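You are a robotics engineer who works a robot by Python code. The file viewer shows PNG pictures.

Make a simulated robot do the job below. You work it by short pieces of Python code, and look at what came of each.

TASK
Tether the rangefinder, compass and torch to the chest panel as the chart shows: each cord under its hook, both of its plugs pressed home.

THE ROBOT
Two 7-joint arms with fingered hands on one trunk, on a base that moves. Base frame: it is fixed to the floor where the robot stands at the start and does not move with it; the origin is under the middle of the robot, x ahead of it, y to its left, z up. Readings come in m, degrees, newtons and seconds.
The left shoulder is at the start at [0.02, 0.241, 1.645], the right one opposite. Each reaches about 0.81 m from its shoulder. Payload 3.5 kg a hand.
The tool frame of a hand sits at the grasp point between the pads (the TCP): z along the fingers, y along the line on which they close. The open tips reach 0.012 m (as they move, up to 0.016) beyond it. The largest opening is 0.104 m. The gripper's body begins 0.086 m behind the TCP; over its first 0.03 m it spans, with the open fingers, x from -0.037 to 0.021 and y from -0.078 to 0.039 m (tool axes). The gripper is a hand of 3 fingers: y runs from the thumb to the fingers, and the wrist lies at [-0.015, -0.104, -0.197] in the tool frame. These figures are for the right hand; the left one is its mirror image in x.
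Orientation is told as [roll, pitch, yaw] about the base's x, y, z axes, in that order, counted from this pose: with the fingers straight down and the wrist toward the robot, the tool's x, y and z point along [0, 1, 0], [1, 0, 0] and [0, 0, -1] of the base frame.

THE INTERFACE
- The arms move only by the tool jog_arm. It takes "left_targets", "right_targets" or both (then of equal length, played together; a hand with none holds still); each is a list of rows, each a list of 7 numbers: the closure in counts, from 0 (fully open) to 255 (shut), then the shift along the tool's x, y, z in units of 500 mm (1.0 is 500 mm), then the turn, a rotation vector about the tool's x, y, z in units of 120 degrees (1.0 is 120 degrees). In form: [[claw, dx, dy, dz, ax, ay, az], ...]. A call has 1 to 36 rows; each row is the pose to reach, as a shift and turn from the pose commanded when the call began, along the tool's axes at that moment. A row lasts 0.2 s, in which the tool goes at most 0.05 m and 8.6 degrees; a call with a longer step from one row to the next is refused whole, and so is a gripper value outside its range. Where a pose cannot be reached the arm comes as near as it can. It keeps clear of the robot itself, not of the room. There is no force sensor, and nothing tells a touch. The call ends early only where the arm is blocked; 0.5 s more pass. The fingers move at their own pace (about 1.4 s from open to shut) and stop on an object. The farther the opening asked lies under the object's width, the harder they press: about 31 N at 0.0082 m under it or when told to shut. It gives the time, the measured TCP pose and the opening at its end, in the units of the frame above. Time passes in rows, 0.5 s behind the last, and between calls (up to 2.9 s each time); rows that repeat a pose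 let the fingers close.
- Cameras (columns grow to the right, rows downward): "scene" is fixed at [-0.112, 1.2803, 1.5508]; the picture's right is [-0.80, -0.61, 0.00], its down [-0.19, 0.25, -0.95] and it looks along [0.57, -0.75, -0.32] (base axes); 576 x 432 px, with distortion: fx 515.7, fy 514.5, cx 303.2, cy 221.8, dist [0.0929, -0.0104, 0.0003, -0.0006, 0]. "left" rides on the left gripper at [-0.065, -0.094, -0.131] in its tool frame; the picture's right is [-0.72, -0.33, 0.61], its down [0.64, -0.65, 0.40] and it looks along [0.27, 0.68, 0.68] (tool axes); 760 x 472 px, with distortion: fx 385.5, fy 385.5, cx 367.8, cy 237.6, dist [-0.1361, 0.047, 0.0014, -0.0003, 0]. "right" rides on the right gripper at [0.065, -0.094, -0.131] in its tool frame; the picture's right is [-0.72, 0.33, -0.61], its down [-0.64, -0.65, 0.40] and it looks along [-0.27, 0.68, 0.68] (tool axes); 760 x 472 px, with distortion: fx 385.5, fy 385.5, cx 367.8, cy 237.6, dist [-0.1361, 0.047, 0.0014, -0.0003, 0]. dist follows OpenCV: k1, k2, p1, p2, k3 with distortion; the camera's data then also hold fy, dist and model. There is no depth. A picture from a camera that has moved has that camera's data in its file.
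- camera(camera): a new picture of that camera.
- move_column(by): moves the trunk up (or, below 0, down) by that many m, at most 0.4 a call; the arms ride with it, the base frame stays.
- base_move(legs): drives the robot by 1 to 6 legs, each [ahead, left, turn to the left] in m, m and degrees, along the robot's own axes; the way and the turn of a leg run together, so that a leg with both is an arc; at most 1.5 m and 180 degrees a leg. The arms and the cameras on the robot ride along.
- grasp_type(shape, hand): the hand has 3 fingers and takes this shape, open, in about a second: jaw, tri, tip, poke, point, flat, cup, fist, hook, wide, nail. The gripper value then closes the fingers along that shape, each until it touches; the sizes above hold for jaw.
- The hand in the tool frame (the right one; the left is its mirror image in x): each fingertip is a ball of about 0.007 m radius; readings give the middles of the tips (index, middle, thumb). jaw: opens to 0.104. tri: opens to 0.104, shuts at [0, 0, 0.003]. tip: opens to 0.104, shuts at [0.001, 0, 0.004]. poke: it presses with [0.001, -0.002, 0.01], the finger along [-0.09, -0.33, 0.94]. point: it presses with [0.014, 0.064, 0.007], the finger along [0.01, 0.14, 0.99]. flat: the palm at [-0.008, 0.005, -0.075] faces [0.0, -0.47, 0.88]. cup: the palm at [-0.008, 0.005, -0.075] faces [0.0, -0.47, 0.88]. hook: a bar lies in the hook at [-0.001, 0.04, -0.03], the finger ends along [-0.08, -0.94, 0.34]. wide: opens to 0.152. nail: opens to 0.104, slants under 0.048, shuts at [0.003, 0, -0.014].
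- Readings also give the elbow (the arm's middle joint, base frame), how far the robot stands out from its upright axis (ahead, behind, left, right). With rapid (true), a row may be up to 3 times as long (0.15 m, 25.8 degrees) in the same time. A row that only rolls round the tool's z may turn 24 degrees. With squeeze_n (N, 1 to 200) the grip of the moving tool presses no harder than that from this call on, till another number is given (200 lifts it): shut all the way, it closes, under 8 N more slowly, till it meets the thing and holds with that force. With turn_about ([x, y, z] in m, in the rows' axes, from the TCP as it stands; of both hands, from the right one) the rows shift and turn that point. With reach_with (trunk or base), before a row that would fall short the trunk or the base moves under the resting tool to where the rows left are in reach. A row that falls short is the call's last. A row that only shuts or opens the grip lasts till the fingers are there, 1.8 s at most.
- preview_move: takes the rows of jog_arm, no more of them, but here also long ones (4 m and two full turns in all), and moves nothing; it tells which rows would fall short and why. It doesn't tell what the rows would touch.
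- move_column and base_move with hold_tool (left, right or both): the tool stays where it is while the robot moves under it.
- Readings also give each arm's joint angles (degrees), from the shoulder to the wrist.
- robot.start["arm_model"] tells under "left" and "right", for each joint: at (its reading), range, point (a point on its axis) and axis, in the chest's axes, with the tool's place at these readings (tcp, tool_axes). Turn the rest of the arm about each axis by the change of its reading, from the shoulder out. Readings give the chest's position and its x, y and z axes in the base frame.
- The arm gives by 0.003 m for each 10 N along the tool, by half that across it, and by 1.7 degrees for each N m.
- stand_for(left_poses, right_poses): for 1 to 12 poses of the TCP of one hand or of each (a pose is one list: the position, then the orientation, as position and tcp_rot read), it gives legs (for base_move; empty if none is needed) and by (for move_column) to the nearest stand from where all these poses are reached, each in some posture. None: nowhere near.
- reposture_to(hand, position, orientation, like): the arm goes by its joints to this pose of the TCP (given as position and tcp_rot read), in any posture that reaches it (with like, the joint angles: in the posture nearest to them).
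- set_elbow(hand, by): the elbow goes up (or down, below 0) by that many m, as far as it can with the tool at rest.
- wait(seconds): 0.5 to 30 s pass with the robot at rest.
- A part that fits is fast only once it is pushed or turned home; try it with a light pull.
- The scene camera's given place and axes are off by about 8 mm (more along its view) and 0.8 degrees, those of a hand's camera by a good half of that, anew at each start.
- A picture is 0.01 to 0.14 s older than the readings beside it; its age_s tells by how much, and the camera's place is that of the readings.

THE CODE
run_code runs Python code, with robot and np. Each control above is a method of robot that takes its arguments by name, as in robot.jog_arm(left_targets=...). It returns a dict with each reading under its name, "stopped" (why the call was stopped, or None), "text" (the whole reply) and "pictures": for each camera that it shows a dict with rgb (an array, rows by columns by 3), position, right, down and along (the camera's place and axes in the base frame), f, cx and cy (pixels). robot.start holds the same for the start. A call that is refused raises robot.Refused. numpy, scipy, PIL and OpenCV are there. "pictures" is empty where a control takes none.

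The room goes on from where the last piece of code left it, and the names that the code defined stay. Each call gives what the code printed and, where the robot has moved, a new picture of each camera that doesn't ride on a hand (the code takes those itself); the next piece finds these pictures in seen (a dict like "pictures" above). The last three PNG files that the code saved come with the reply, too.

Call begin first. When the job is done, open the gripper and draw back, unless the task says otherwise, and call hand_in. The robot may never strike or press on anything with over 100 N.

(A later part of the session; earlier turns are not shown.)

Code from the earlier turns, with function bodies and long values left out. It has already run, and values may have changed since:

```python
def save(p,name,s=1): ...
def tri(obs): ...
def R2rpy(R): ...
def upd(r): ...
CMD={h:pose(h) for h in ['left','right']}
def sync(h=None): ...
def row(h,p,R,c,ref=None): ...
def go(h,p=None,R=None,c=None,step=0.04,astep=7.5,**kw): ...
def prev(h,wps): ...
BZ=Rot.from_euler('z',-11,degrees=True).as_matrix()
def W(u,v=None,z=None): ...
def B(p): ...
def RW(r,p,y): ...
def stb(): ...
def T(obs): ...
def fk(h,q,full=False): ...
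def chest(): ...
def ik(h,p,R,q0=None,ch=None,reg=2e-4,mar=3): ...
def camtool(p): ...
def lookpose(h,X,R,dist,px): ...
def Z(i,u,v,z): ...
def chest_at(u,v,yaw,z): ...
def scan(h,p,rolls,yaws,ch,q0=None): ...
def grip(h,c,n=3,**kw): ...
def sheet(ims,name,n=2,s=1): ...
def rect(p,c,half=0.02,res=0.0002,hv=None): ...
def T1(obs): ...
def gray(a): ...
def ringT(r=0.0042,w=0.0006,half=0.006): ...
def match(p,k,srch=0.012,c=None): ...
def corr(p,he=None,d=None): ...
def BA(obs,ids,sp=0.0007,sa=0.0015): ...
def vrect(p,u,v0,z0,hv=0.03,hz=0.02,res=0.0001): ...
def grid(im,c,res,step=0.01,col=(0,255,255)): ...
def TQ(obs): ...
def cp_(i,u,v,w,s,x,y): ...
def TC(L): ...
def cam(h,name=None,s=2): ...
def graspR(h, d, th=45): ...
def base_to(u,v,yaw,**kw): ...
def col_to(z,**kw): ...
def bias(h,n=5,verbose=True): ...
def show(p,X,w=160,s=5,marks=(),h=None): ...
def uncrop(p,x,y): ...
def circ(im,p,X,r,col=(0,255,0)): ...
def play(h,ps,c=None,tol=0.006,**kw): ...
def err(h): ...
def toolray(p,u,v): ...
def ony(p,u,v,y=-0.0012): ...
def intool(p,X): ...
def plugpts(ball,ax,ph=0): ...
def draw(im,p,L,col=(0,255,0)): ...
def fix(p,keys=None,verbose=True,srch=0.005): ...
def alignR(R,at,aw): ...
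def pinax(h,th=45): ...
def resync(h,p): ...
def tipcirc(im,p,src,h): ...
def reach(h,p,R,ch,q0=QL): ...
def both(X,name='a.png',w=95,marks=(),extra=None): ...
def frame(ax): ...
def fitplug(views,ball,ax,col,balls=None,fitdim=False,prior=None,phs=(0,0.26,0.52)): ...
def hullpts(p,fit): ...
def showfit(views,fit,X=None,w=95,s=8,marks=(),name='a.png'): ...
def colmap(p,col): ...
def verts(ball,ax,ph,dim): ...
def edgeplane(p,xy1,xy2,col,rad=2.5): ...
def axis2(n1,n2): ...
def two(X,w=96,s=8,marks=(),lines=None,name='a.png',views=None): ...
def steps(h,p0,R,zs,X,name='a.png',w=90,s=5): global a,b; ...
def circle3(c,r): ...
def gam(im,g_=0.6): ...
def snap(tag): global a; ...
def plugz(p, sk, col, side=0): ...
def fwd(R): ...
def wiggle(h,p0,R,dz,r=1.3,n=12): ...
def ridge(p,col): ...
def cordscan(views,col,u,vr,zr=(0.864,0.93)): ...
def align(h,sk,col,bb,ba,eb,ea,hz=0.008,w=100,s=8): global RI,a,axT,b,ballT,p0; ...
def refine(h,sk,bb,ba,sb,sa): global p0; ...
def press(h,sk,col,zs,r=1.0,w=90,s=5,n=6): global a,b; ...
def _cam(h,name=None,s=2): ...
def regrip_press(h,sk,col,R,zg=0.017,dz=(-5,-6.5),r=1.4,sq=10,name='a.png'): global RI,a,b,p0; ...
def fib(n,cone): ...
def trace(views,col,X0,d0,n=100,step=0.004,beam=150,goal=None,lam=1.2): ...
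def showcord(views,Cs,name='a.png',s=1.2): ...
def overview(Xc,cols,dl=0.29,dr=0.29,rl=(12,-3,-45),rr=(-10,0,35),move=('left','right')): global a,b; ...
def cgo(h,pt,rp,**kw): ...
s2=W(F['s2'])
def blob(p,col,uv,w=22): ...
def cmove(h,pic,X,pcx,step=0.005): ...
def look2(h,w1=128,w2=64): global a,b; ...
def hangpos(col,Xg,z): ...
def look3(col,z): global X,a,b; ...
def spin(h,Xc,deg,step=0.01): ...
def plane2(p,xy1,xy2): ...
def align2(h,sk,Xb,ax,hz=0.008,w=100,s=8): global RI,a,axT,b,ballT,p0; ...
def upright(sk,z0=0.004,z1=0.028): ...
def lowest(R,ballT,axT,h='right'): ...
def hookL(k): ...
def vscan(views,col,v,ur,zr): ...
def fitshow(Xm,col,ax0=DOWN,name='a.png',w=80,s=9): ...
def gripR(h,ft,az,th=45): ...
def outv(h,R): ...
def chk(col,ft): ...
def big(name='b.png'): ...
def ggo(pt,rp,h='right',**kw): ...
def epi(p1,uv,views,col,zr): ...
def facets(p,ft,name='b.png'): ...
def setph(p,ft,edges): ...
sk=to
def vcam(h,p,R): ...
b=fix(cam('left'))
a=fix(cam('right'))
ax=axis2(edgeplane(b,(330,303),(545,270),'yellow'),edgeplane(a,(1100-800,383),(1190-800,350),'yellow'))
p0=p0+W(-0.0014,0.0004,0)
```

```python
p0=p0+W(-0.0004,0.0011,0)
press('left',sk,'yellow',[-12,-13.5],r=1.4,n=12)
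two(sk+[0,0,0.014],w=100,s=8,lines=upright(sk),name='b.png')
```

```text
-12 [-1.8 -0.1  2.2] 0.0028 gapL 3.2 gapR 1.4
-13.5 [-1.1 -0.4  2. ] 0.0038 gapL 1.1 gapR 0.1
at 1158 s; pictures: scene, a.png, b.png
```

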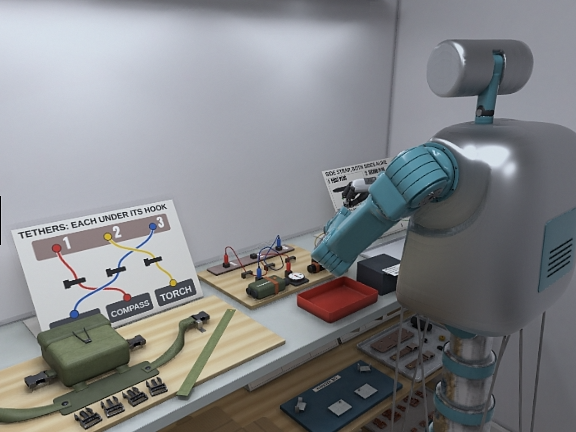

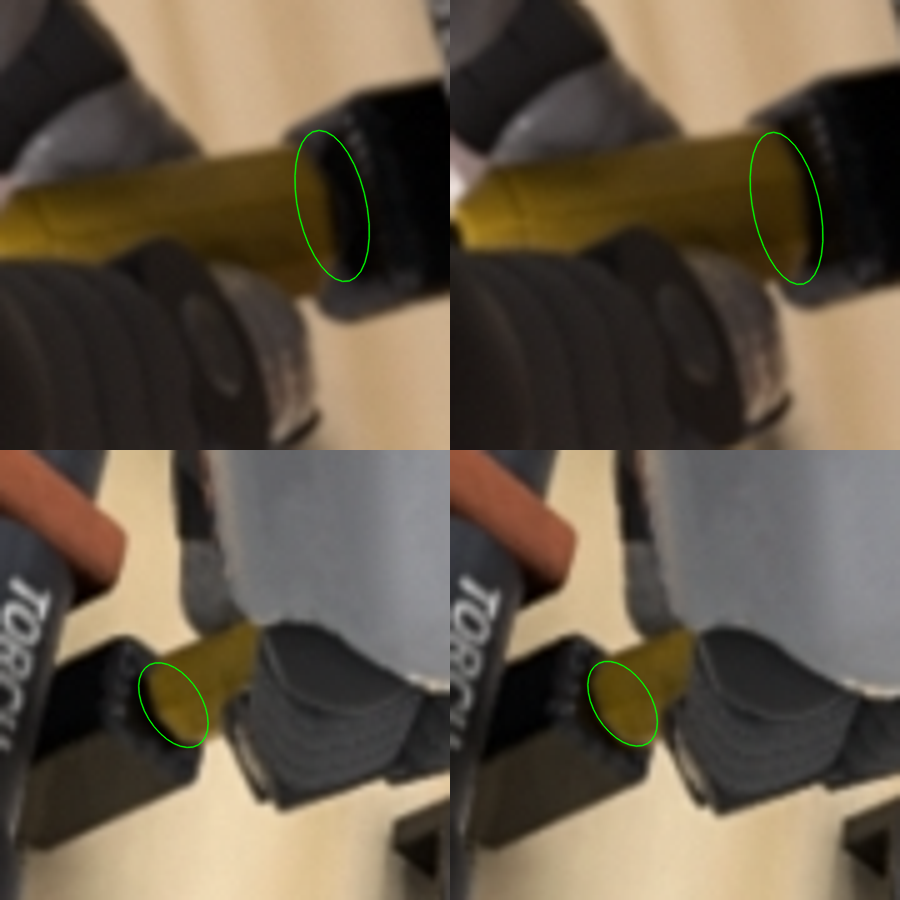

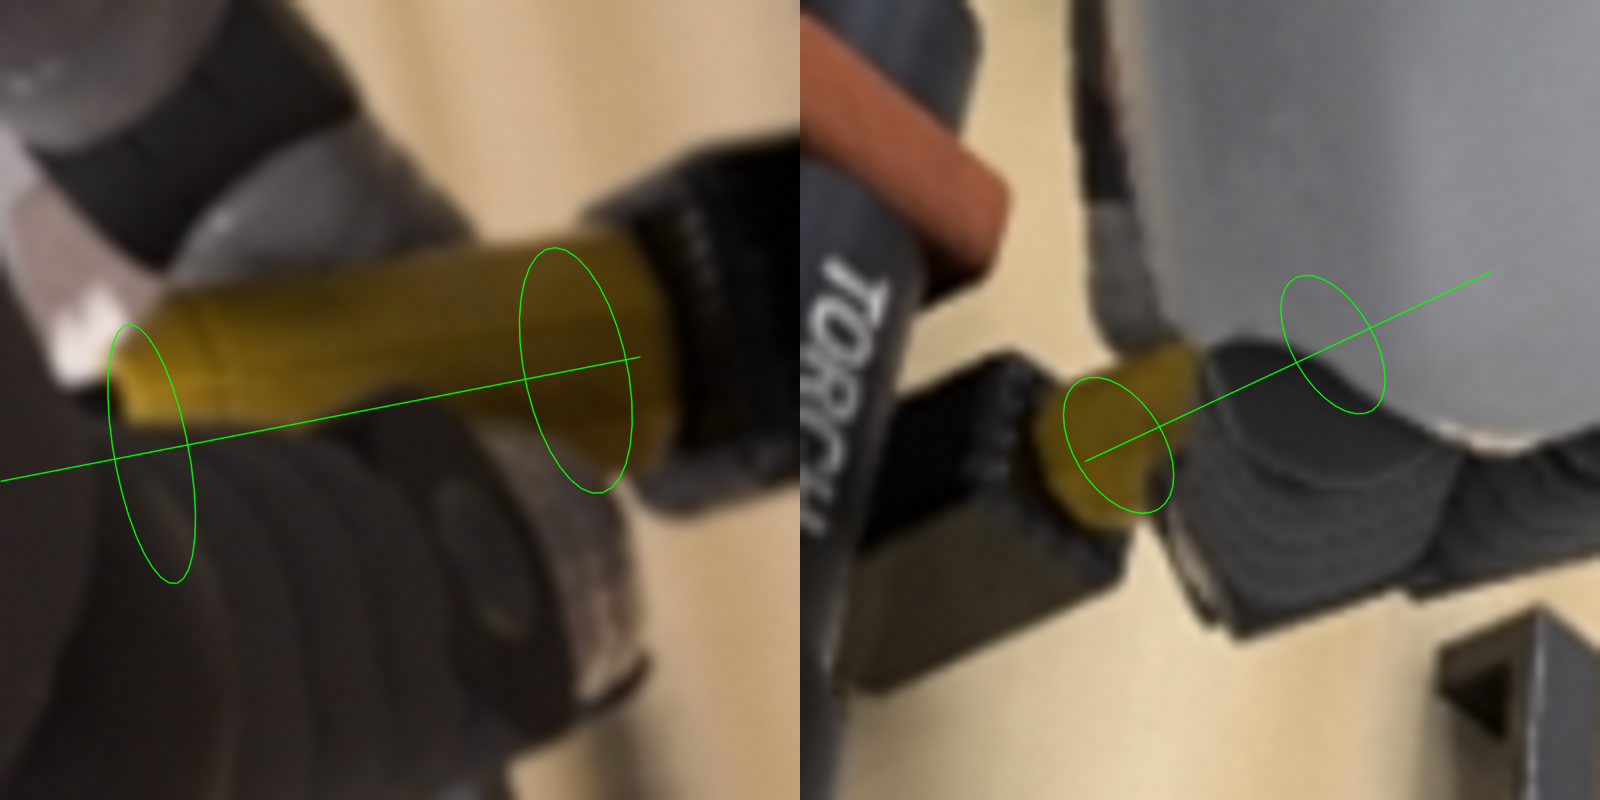

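```python
p0=p0+W(0,0.0007,0)
press('left',sk,'yellow',[-15],r=1.2,n=12)
go('left',p0+[0,0,-0.011],RI,step=0.002,tol=0.02)
grip('left',190,4)
go('left',CMD['left'][0]-outv('left',RI)*0.02+[0,0,0.008],RI,step=0.005)
go('left',CMD['left'][0]-outv('left',RI)*0.015+[0,0,0.025],RI,step=0.008)
b=fix(cam('left'));a=fix(cam('right'));print(plugz(b,sk,'yellow'),plugz(a,sk,'yellow'))
two(sk+[0,0,0.014],w=100,s=8,lines=upright(sk,0,0.024),name='b.png');save(np.hstack([b['rgb'],a['rgb']]),'c.png')
```

```text
-15 [0.  0.7 2.3] 0.0038 gapL 0.2 gapR -0.4
left gap 0.0284 [[-0.0004, 0.0209, 0.0043], [0.0095, -0.0043, -0.048], [0.0005, -0.021, 0.0036]]
fix ['n2', 'n3'] [ 0.4 -0.2  0.1] [-0.03 -0.   -0.01] res 0.15
fix ['n2', 'cc'] [0.3 0.7 0.4] [ 0.02 -0.07  0.04] res 0.25
(np.float64(0.4), np.float64(25.9)) (np.float64(0.2), np.float64(25.9))
at 1168 s; pictures: scene, a.png, b.png, c.png
```

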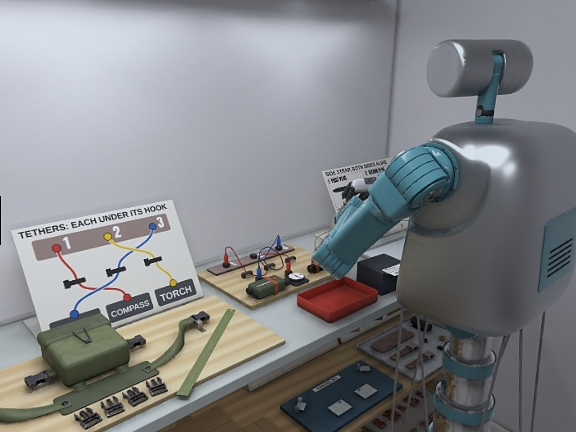

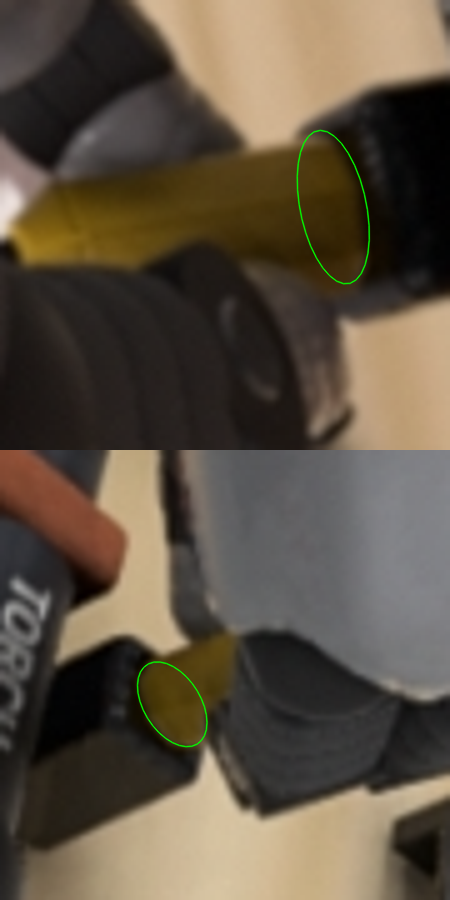

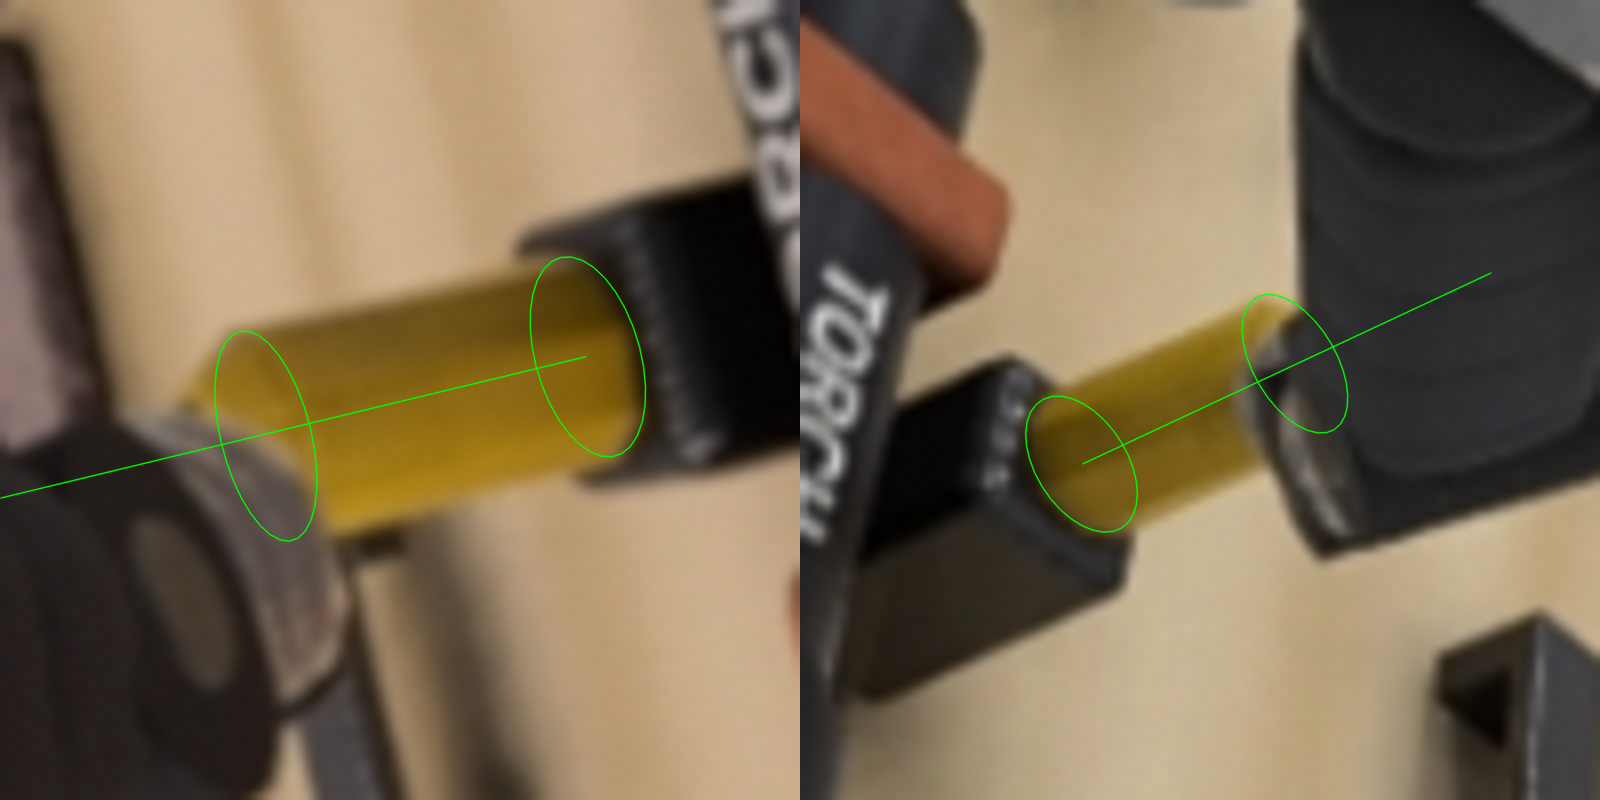

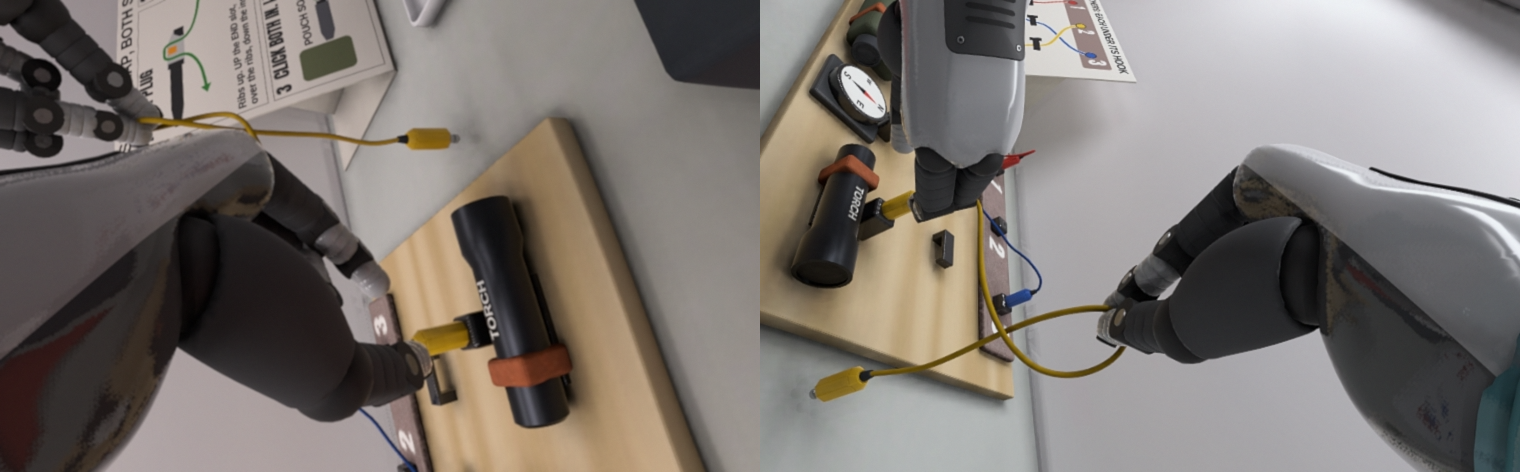

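```python
for base in [(0.19,0.1725,2.6),(0.195,0.17,-5),(0.195,0.13,-5)]:
  for z in (1.31,1.22):
    ch=chest_at(*base,z);print(base,z)
    for h,p,rp in (('left',W(0.81,0.09,0.94),(45,0,-40)),('left',W(0.81,0.09,0.94),(45,0,-65)),('left',s2+[0,0,0.005],(45,0,-40)),('right',W(0.80,0.07,1.11),(0,0,-20)),('right',W(0.80,0.07,1.11),(0,-15,-30)),('right',s2+W(0.02,-0.16,0.1),(-25,-18,70))):
        q,e,ea,pts=ik(h,p,RW(*rp),ch=ch);print('  ',h,rp,q.round(0),round(e,4),round(ea,1),B(pts[3]).round(2))
```

```text
(0.19, 0.1725, 2.6) 1.31
   left (45, 0, -40) [ 65. -20. -90.  36.   6. -53.  28.] 0.0167 4.3 [0.47 0.3  1.18]
   left (45, 0, -65) [ 55. -14. -64.  44.   2. -38. -11.] 0.0 0.0 [0.46 0.33 1.14]
   left (45, 0, -40) [ 65. -11. -75.  11.   4. -19.  14.] 0.0416 5.0 [0.48 0.34 1.18]
   right (0, 0, -20) [ 73.  16. -58.  80.  28. -99.  67.] 0.0 0.0 [ 0.53 -0.11  1.22]
   right (0, -15, -30) [  64.   10.  -54.   86.    1. -105.   71.] 0.0 0.0 [ 0.51 -0.08  1.17]
   right (-25, -18, 70) [  73.    0.  -54.   11.  109.  -31. -100.] 0.0267 4.9 [ 0.53 -0.03  1.22]
(0.19, 0.1725, 2.6) 1.22
   left (45, 0, -40) [ 78. -20. -89.  46.  17. -67.  24.] 0.0014 0.4 [0.5  0.3  1.13]
   left (45, 0, -65) [ 60.  -9. -61.  66.   7. -57. -16.] 0.0 0.0 [0.48 0.35 1.06]
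   left (45, 0, -40) [ 74. -14. -58.  12.   6. -30.  -5.] 0.003 0.5 [0.51 0.33 1.13]
   right (0, 0, -20) [  87.   17.  -58.   82.   37. -107.   67.] 0.0 0.0 [ 0.55 -0.12  1.19]
   right (0, -15, -30) [  87.   16.  -67.   90.   24. -112.   81.] 0.0 0.0 [ 0.56 -0.11  1.18]
   right (-25, -18, 70) [ 83.   0. -45.  12.  93. -42. -88.] 0.0027 0.6 [ 0.56 -0.03  1.17]
(0.195, 0.17, -5) 1.31
   left (45, 0, -40) [ 56. -17. -64.  39. -15. -60.  19.] 0.0 0.0 [0.48 0.27 1.15]
   left (45, 0, -65) [ 50.  -1. -62.  62.  -1. -48.  -7.] 0.0 0.0 [0.48 0.35 1.11]
   left (45, 0, -40) [ 65.  -5. -70.  11.   2. -23.  14.] 0.0128 1.8 [0.52 0.33 1.17]
   right (0, 0, -20) [ 77.   5. -62.  70.  29. -93.  65.] 0.0 0.0 [ 0.51 -0.1   1.23]
   right (0, -15, -30) [  68.    1.  -59.   76.    3. -100.   72.] 0.0 0.0 [ 0.5  -0.08  1.19]
   right (-25, -18, 70) [  80.   -9. -132.   11.   18.   24.   66.] 0.0468 7.9 [ 0.5  -0.03  1.22]
(0.195, 0.17, -5) 1.22
   left (45, 0, -40) [ 59. -12. -58.  62. -12. -78.   8.] 0.0 0.0 [0.51 0.3  1.06]
   left (45, 0, -65) [ 56.   2. -58.  79.   5. -64. -13.] 0.0 0.0 [0.51 0.37 1.04]
   left (45, 0, -40) [ 63.   7. -52.  50.   2. -50.  -3.] 0.0 0.0 [0.54 0.4  1.07]
   right (0, 0, -20) [  90.    6.  -62.   72.   38. -101.   65.] 0.0 0.0 [ 0.53 -0.11  1.2 ]
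   right (0, -15, -30) [  81.    1.  -57.   80.   10. -110.   69.] 0.0 0.0 [ 0.53 -0.08  1.15]
   right (-25, -18, 70) [ 84.  -8. -55.  11. 100. -37. -88.] 0.0203 4.3 [ 0.53 -0.04  1.17]
(0.195, 0.13, -5) 1.31
   left (45, 0, -40) [ 51.  -8. -61.  54. -15. -64.  14.] 0.0 0.0 [0.48 0.28 1.12]
   left (45, 0, -65) [ 48.   6. -61.  71.   2. -49.  -9.] 0.0 0.0 [0.48 0.35 1.1 ]
   left (45, 0, -40) [ 64.  -2. -66.  12.   4. -21.   8.] 0.0056 0.7 [0.52 0.31 1.17]
   right (0, 0, -20) [ 79.  -1. -64.  64.  29. -93.  67.] 0.0 0.0 [ 0.51 -0.11  1.24]
   right (0, -15, -30) [ 71.  -5. -62.  69.   4. -99.  75.] 0.0 0.0 [ 0.5  -0.09  1.21]
   right (-25, -18, 70) [  80.  -13. -142.   11.   30.   21.   65.] 0.0529 8.2 [ 0.5  -0.05  1.22]
(0.195, 0.13, -5) 1.22
   left (45, 0, -40) [ 56.  -5. -56.  73. -11. -80.   5.] 0.0 0.0 [0.51 0.29 1.04]
   left (45, 0, -65) [ 55.   9. -57.  87.   8. -65. -14.] 0.0 0.0 [0.51 0.37 1.03]
   left (45, 0, -40) [ 61.  13. -51.  55.   5. -50.  -6.] 0.0 0.0 [0.53 0.39 1.06]
   right (0, 0, -20) [  92.   -0.  -63.   66.   37. -101.   67.] 0.0 0.0 [ 0.53 -0.11  1.21]
   right (0, -15, -30) [  83.   -5.  -60.   73.   11. -109.   72.] 0.0 0.0 [ 0.53 -0.09  1.17]
   right (-25, -18, 70) [ 84. -12. -58.  11. 100. -33. -84.] 0.0251 5.0 [ 0.52 -0.06  1.17]
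at 1168 s; pictures: none, as the robot has not moved
```

```python
sync()
go('left',W(0.665,0.17,1.0),RW(45,0,-62),step=0.02)
ok=go('right',W(0.775,0.05,1.07),RW(-15,-15,50),step=0.008,astep=4)
ok=ok and go('right',W(0.785,0.06,1.085),RW(0,0,-20),step=0.008,astep=4)
ok=ok and go('right',W(0.80,0.075,1.11),RW(0,0,-20),step=0.008,astep=4)
upd(robot.wait(seconds=1))
stb()
b=fix(cam('left'));a=fix(cam('right'));save(np.hstack([b['rgb'],a['rgb']]),'c.png')
```

```text
left B [0.6637 0.1718 0.9989] [ 44.9  -0.2 -61.9] gap 0.0284 tip q [38.4, 11.2, -65.1, 108.4, -4.6, -74.5, -7.4] elb [0.406 0.455 1.075]
right B [0.7991 0.0759 1.1119] [  0.2   0.  -19.7] gap 0.0002 tip q [67.9, 12.2, -49.9, 80.2, 20.2, -100.9, 61.8] elb [ 0.525 -0.098  1.2  ]
t 1177.7 base [0.19   0.1725] 2.6 chest [0.213  0.1713 1.3149] [0.9877, -0.1452, -0.0575] [-0.407, 0.347] [0.647, 0.24, 0.337, 0.357]
fix ['n2', 'n3'] [0.2 0.2 0.2] [-0.01 -0.01  0.01] res 0.1
fix ['s2', 'n2', 'n3'] [-0.3 -0.6 -0. ] [-0.03  0.02  0.01] res 0.1
at 1178 s; pictures: scene, c.png
```

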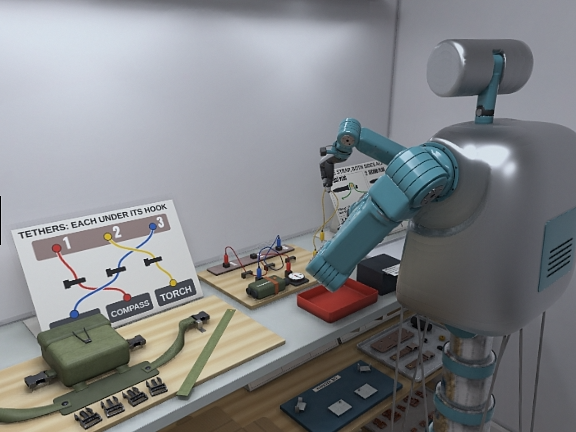

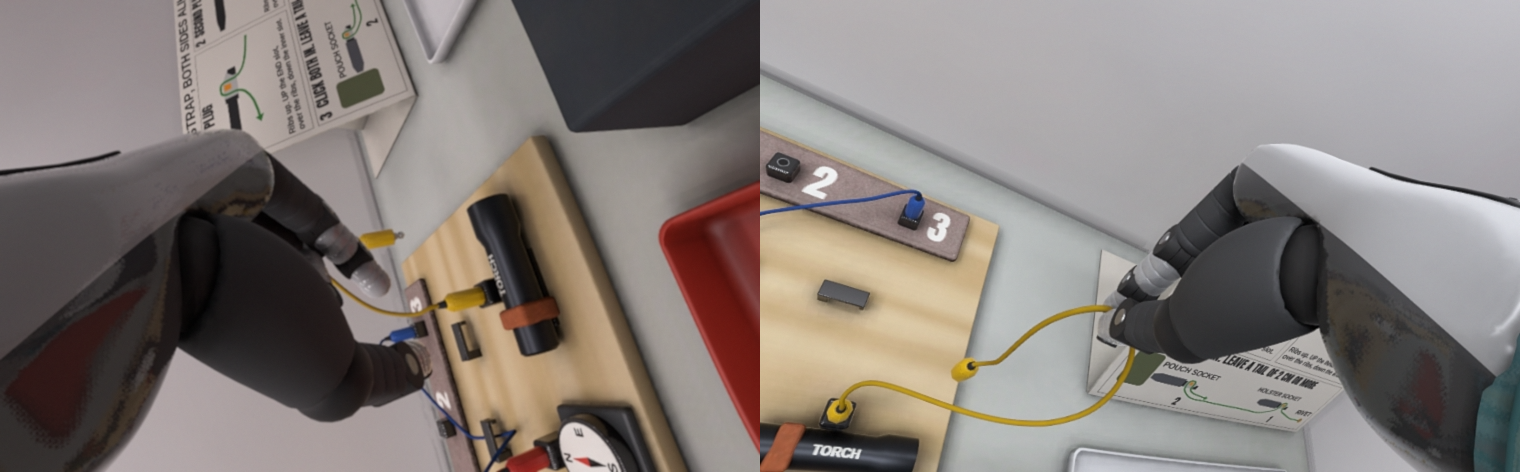

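```python
go('left',W(0.68,0.15,1.02),RW(45,0,-62),step=0.02)
r=base_to(0.194,0.165,-4,hold_tool='both');stb()
r=col_to(1.24,hold_tool='both');stb()
b=fix(cam('left'));a=fix(cam('right'));save(np.hstack([b['rgb'],a['rgb']]),'c.png')
```

```text
left B [0.6805 0.1524 1.0185] [ 44.9  -0.4 -62.2] gap 0.0284 tip q [39.3, 14.7, -61.8, 112.6, -4.0, -79.9, -5.6] elb [0.445 0.443 1.079]
right B [0.8001 0.0767 1.1109] [  0.1   0.4 -19.9] gap 0.0002 tip q [71.2, 1.5, -52.2, 69.6, 19.3, -96.5, 59.6] elb [ 0.508 -0.083  1.216]
t 1180.6 base [0.1946 0.1628] -4.0 chest [0.2164 0.1612 1.3126] [0.9647, -0.257, -0.0576] [-0.408, 0.346] [0.653, 0.24, 0.357, 0.307]
left B [0.6797 0.1516 1.0197] [ 44.9  -0.4 -62.2] gap 0.0284 tip q [46.7, 11.6, -57.7, 120.9, 0.9, -93.2, -9.5] elb [0.479 0.42  1.023]
right B [0.8001 0.0769 1.1113] [  0.1   0.3 -19.9] gap 0.0002 tip q [79.8, 0.9, -49.0, 73.2, 22.1, -105.6, 58.1] elb [ 0.533 -0.083  1.179]
t 1182.5 base [0.1945 0.1628] -4.0 chest [0.231  0.1593 1.2438] [0.9615, -0.2561, -0.0994] [-0.335, 0.419] [0.653, 0.24, 0.349, 0.306]
nofix ['n3']
fix ['s2', 'n2', 'n3'] [0.7 0.8 0.2] [ 0.04 -0.04 -0.02] res 0.15
at 1183 s; pictures: scene, c.png
```

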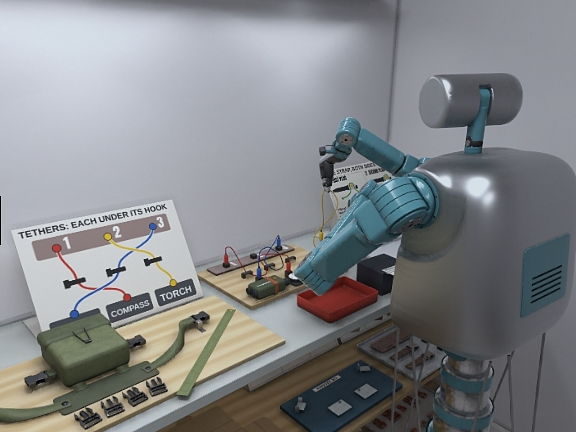

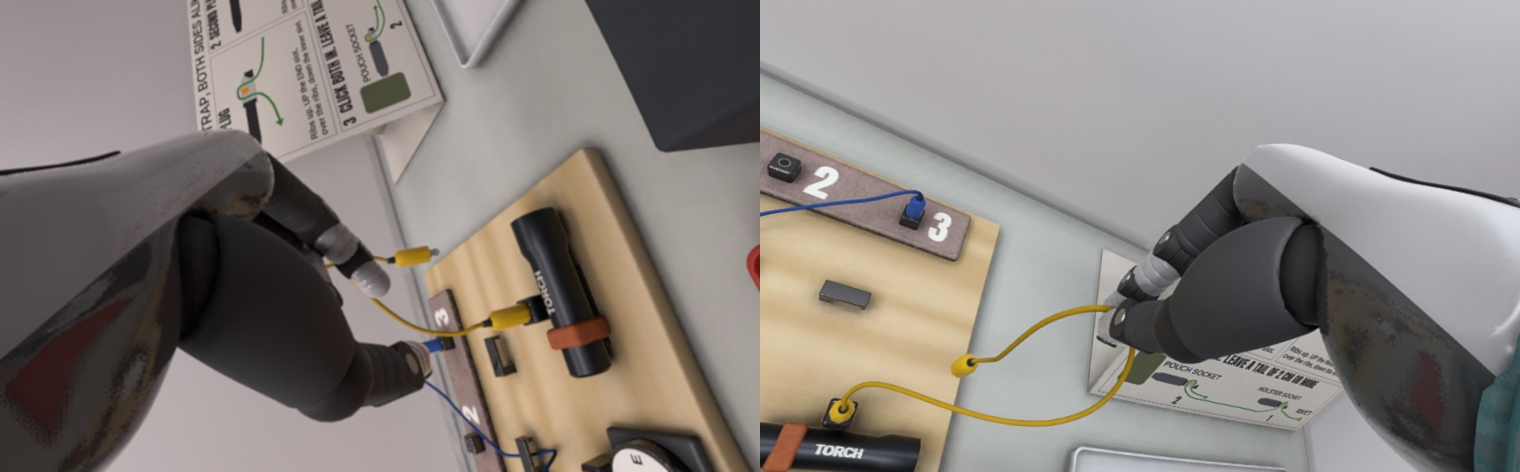

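```python
Xm,e=tri([(b,412,257),(a,963-760,369)]);print(B(Xm),e)
for uv in [(380,306),(400,320),(425,331),(455,332)]: print(epi(b,uv,[a],'yellow',(0.95,1.08)))
sc=cam('scene')
for uv in [(1110-760,395),(1070-760,420),(1020-760,422),(970-760,413),(930-760,402)]: print(uv,epi(a,uv,[sc],'yellow',(0.95,1.11)))
ft=fitshow(Xm,'yellow',w=60,s=12)
```

```text
[0.7957 0.1016 0.9525] [0.001 0.001]
(array([0.7675, 0.1372, 0.9956]), 0.972)
(array([0.77  , 0.1487, 0.984 ]), 0.951)
(array([0.7698, 0.1596, 0.9692]), 0.86)
(array([0.7518, 0.1653, 0.9572]), 1.091)
(350, 395) (array([0.7709, 0.0629, 1.0854]), 0.075)
(310, 420) (array([0.7558, 0.0868, 1.093 ]), 0.032)
(260, 422) (array([0.7539, 0.101 , 1.0752]), 0.09)
(210, 413) (array([0.7573, 0.1143, 1.0448]), 0.143)
(170, 402) (array([0.7604, 0.1309, 1.0308]), 0.091)
ball [0.7994 0.101  0.932 ] axis [ 0.0636 -0.0141 -0.9979] flat azimuth mod45 35.3 q 0.59
at 1183 s; pictures: a.png
```

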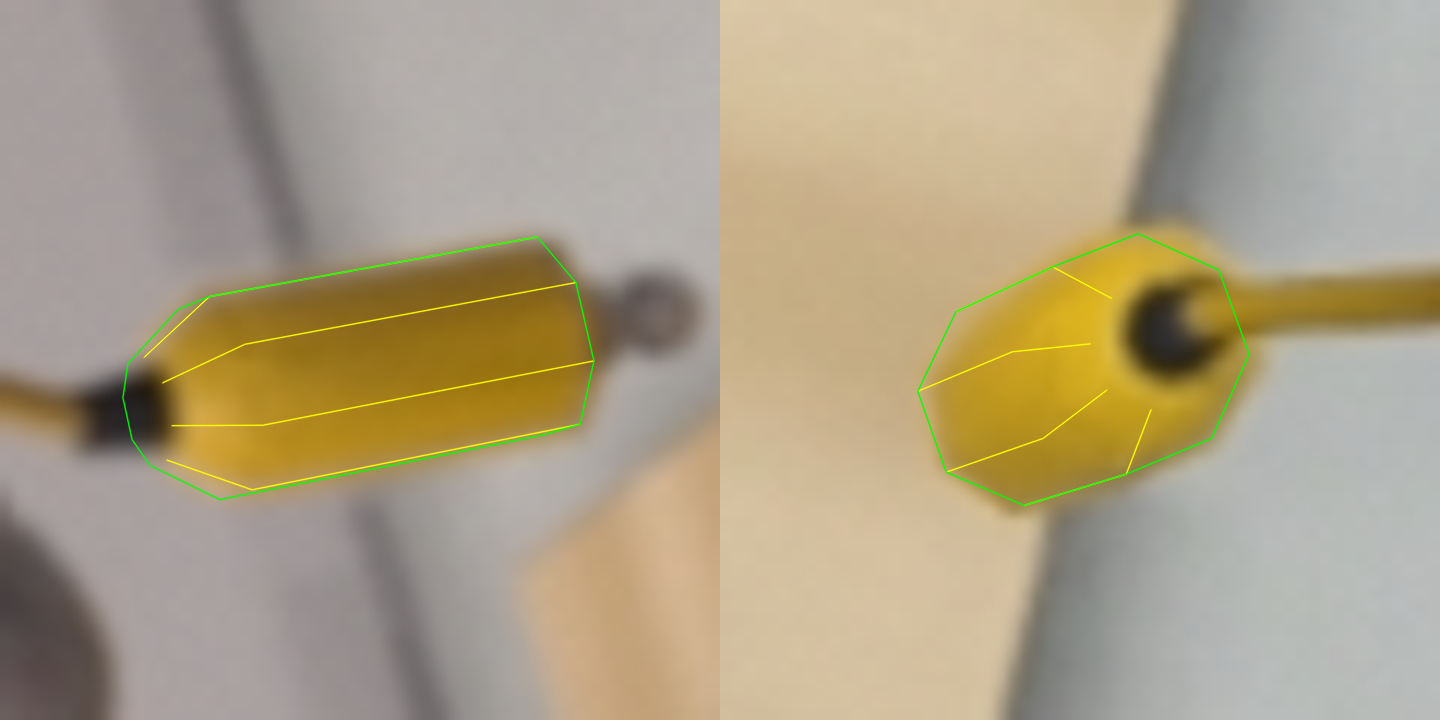

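```python
RT=gripR('left',ft,-55);print(R2rpy(BZ.T@RT));Xg=ft[0]-ft[1]*0.023
grip('left',172,2)
pcg=np.array([0.0,-0.001,0.0038])
go('left',Xg-RT@pcg-outv('left',RT)*0.11+[0,0,0.04],RT,step=0.015,astep=4)
go('left',Xg-RT@pcg-outv('left',RT)*0.06+[0,0,0.005],RT,step=0.012,astep=4)
upd(robot.wait(seconds=0.5))
b=fix(cam('left'));a=fix(cam('right'));save(np.hstack([b['rgb'],a['rgb']]),'c.png');stb()
```

```text
[ 47.5066  -2.7678 -54.7384]
left gap 0.0339 [[-0.0007, 0.0233, 0.0041], [0.0092, -0.0042, -0.046], [0.0, -0.0253, 0.0025]]
nofix []
fix ['s2', 'n2', 'n3'] [0.7 0.7 0.1] [ 0.05 -0.04 -0.04] res 0.175
left B [0.7471 0.0659 0.9586] [ 47.6  -2.8 -54.7] gap 0.0342 tip q [64.3, 0.1, -80.7, 85.6, 0.4, -79.1, 17.8] elb [0.527 0.352 1.086]
right B [0.8002 0.0767 1.1108] [  0.1   0.3 -19.9] gap 0.0002 tip q [80.0, 0.9, -48.9, 73.2, 22.2, -105.8, 58.1] elb [ 0.529 -0.081  1.175]
t 1187.8 base [0.1946 0.1628] -4.0 chest [0.2307 0.1599 1.2418] [0.9614, -0.256, -0.1008] [-0.335, 0.419] [0.653, 0.24, 0.295, 0.306]
at 1188 s; pictures: scene, c.png
```

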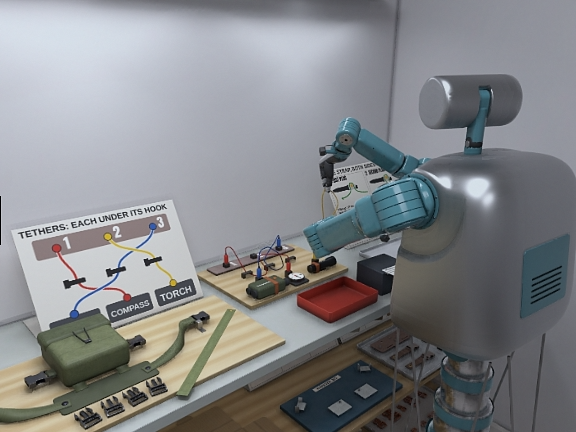

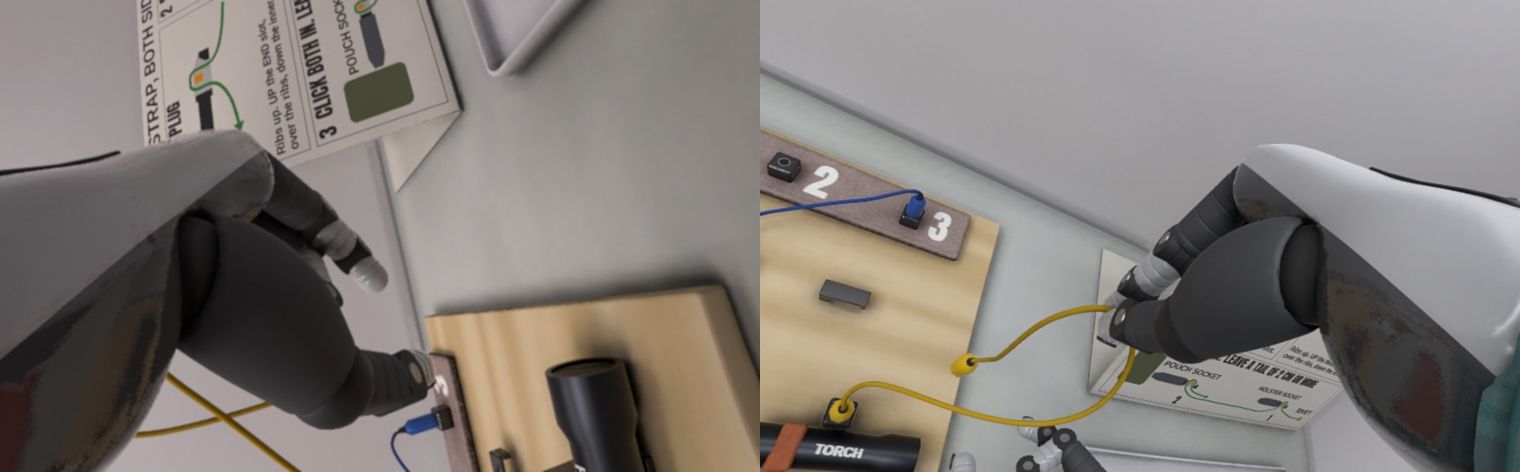

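```python
go('left',Xg-RT@pcg-outv('left',RT)*0.006,RT,step=0.008,astep=4)
upd(robot.wait(seconds=0.5))
b=fix(cam('left'));a=fix(cam('right'));save(np.hstack([b['rgb'],a['rgb']]),'c.png')
ft,Xg=chk('yellow',ft);facets(b,ft,'c.png')
```

```text
nofix ['n3']
fix ['s2', 'n2', 'n3'] [0.8 0.8 0.1] [ 0.04 -0.04 -0.02] res 0.125
ball [0.7997 0.1008 0.9292] axis [ 0.0553 -0.0001 -0.9985] flat azimuth mod45 37.0 q 0.65
[0.0023 0.0004 0.01  ] out 0.0086980083482342 down 0.005412848552284054
want [ 47.5294  -1.9161 -52.9796] have [ 47.5  -2.9 -54.6]
5.8 1.4 -3.9 -6.7
at 1190 s; pictures: scene, b.png, a.png, c.png
```

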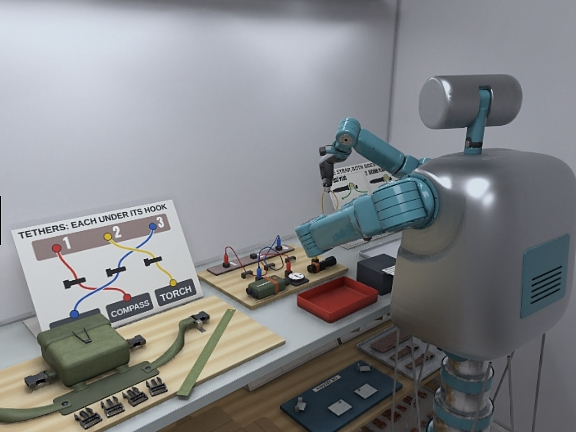

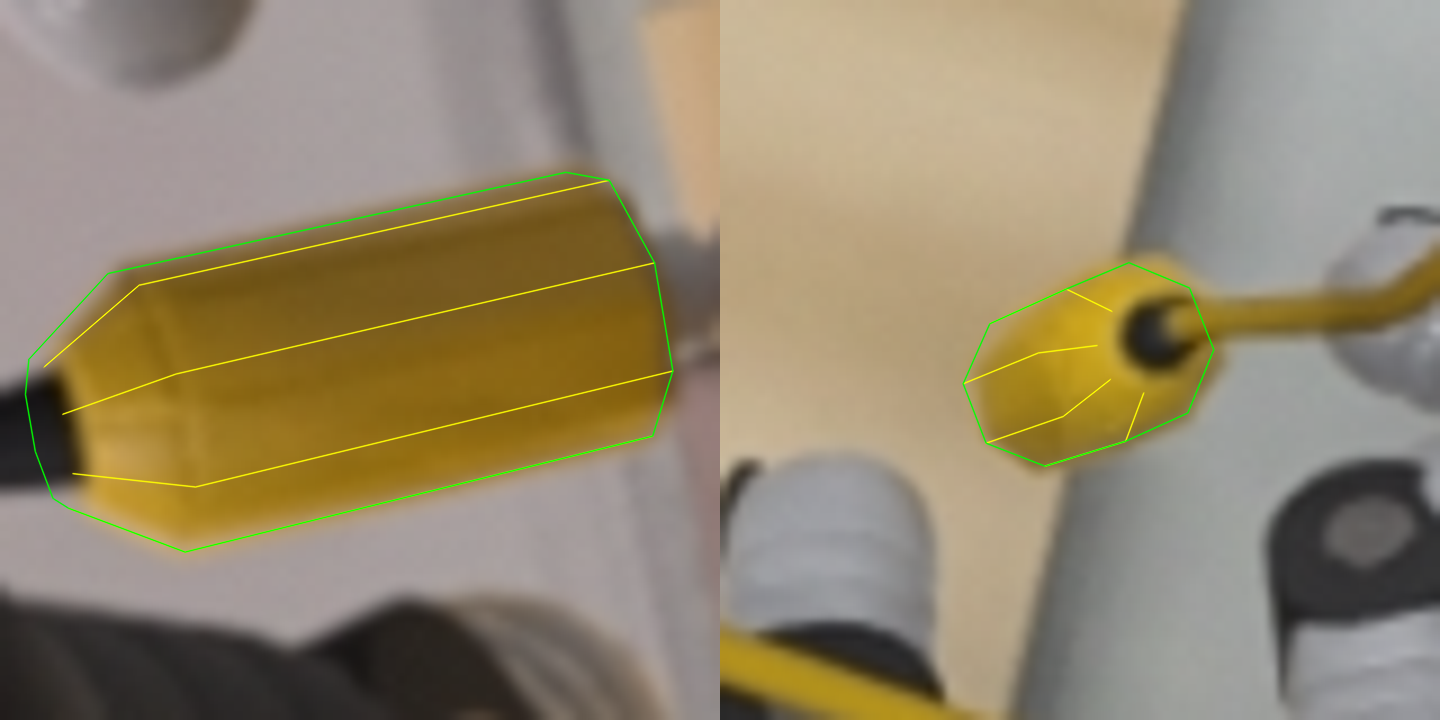

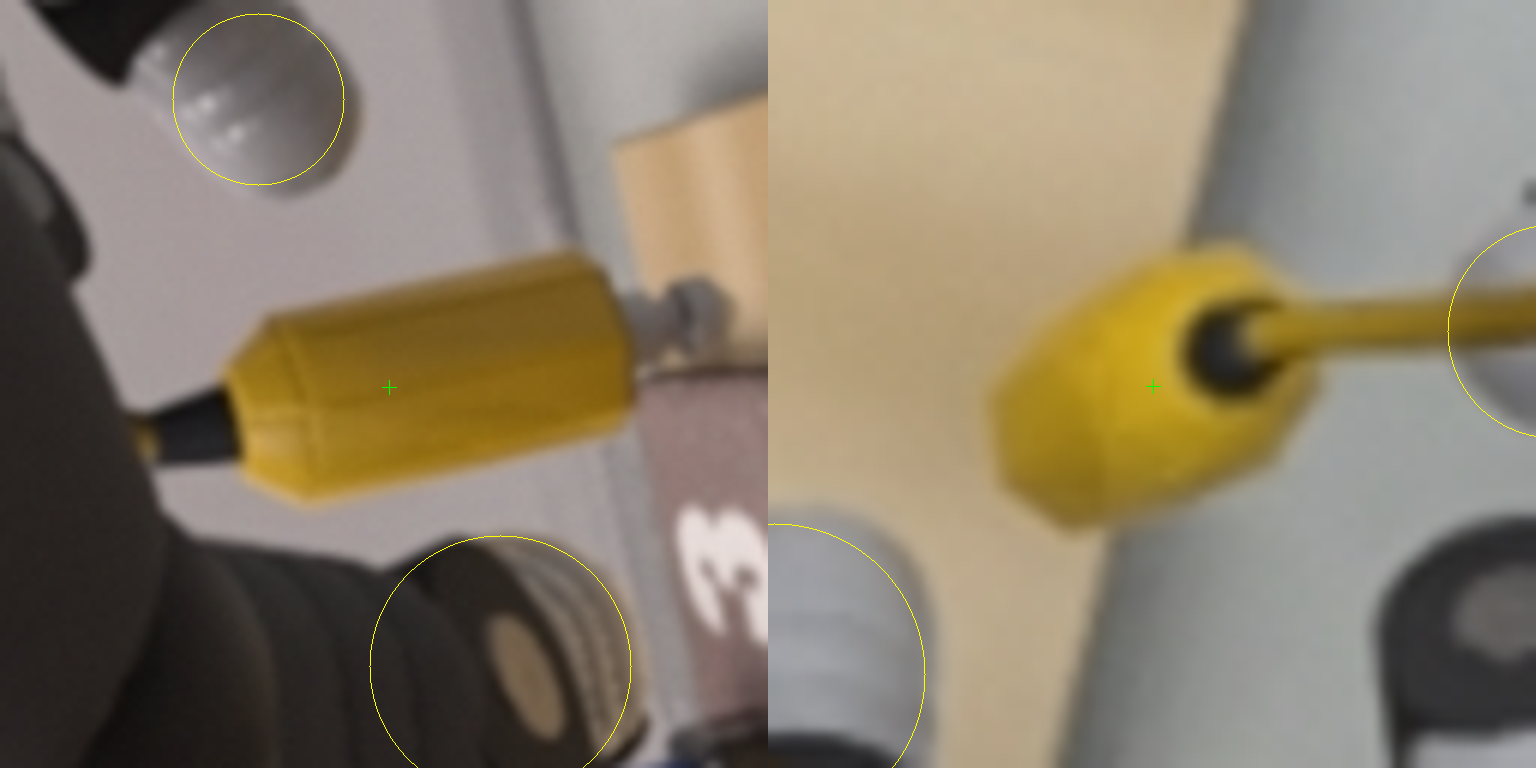

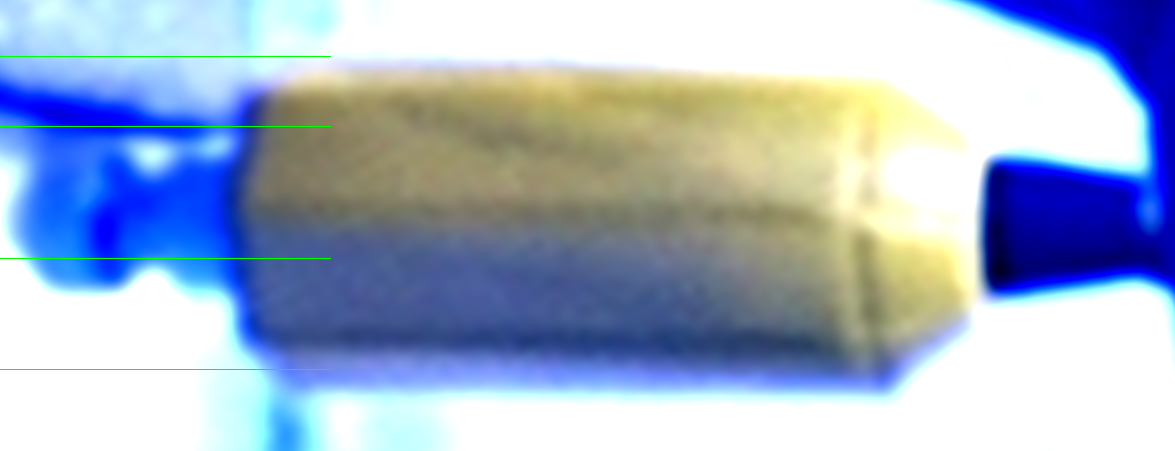

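```python
ft=setph(b,ft,[-0.6,4.7,-5.5]);print(ft[4])
for az in (-25,-70):
    RT=gripR('left',ft,az);print(R2rpy(BZ.T@RT));print(prev('left',[(Xg-RT@pcg,RT)]))
```

```text
0.0528746354587974
[ 46.2655  -2.9098 -23.6181]
every row is in reach
left fingertips at the last pose, as now bent (base frame): [[0.824, -0.067, 0.952], [0.781, -0.075, 0.993], [0.783, -0.04, 0.951]]
[ 47.9522  -1.1631 -68.6159]
every row is in reach
left fingertips at the last pose, as now bent (base frame): [[0.808, -0.078, 0.952], [0.771, -0.055, 0.992], [0.798, -0.03, 0.951]]
at 1190 s; pictures: scene
```

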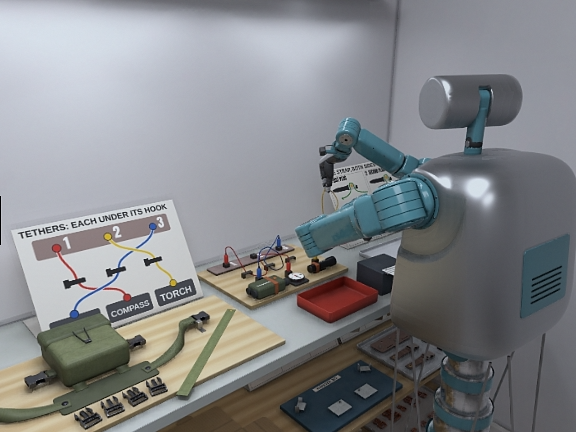

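```python
RT=gripR('left',ft,-25);resync('left',b)
go('left',Xg-RT@pcg-outv('left',RT)*0.005,RT,step=0.004,astep=4)
upd(robot.wait(seconds=0.5))
b=fix(cam('left'));a=fix(cam('right'))
ft0=ft;ft,Xg=chk('yellow',ft);ft=(ft[0],ft[1],ft0[2],ft[3],0);facets(b,ft,'c.png');stb()
```

```text
fix ['n1', 'n3'] [-0.5 -0.2 -0.8] [-0.05  0.04  0.04] res 0.125
fix ['s2', 'n2', 'n3'] [0.8 0.8 0.1] [ 0.04 -0.04 -0.02] res 0.125
ball [0.7989 0.0999 0.9298] axis [ 0.0084 -0.0049 -1.    ] flat azimuth mod45 22.5 q 0.7
[ 0.0046 -0.0008  0.0048] out 0.006619256793636686 down 0.00014603726262108166
want [ 44.924   -0.5544 -22.5389] have [ 46.7422  -2.596  -23.8622]
5.7 1.2 -4.1 -6.7 left B [0.7972 0.0938 0.9536] [ 46.8  -2.6 -23.9] gap 0.0342 tip q [73.0, -17.2, -84.2, 47.8, 6.6, -85.6, 35.4] elb [0.52  0.266 1.134]
right B [0.8001 0.0768 1.1107] [  0.1   0.4 -19.9] gap 0.0002 tip q [80.0, 0.9, -48.9, 73.2, 22.2, -105.8, 58.1] elb [ 0.529 -0.081  1.175]
t 1192.6 base [0.1946 0.1628] -4.0 chest [0.2307 0.1599 1.2418] [0.9614, -0.256, -0.1009] [-0.335, 0.419] [0.653, 0.24, 0.306, 0.306]
at 1193 s; pictures: scene, b.png, a.png, c.png
```

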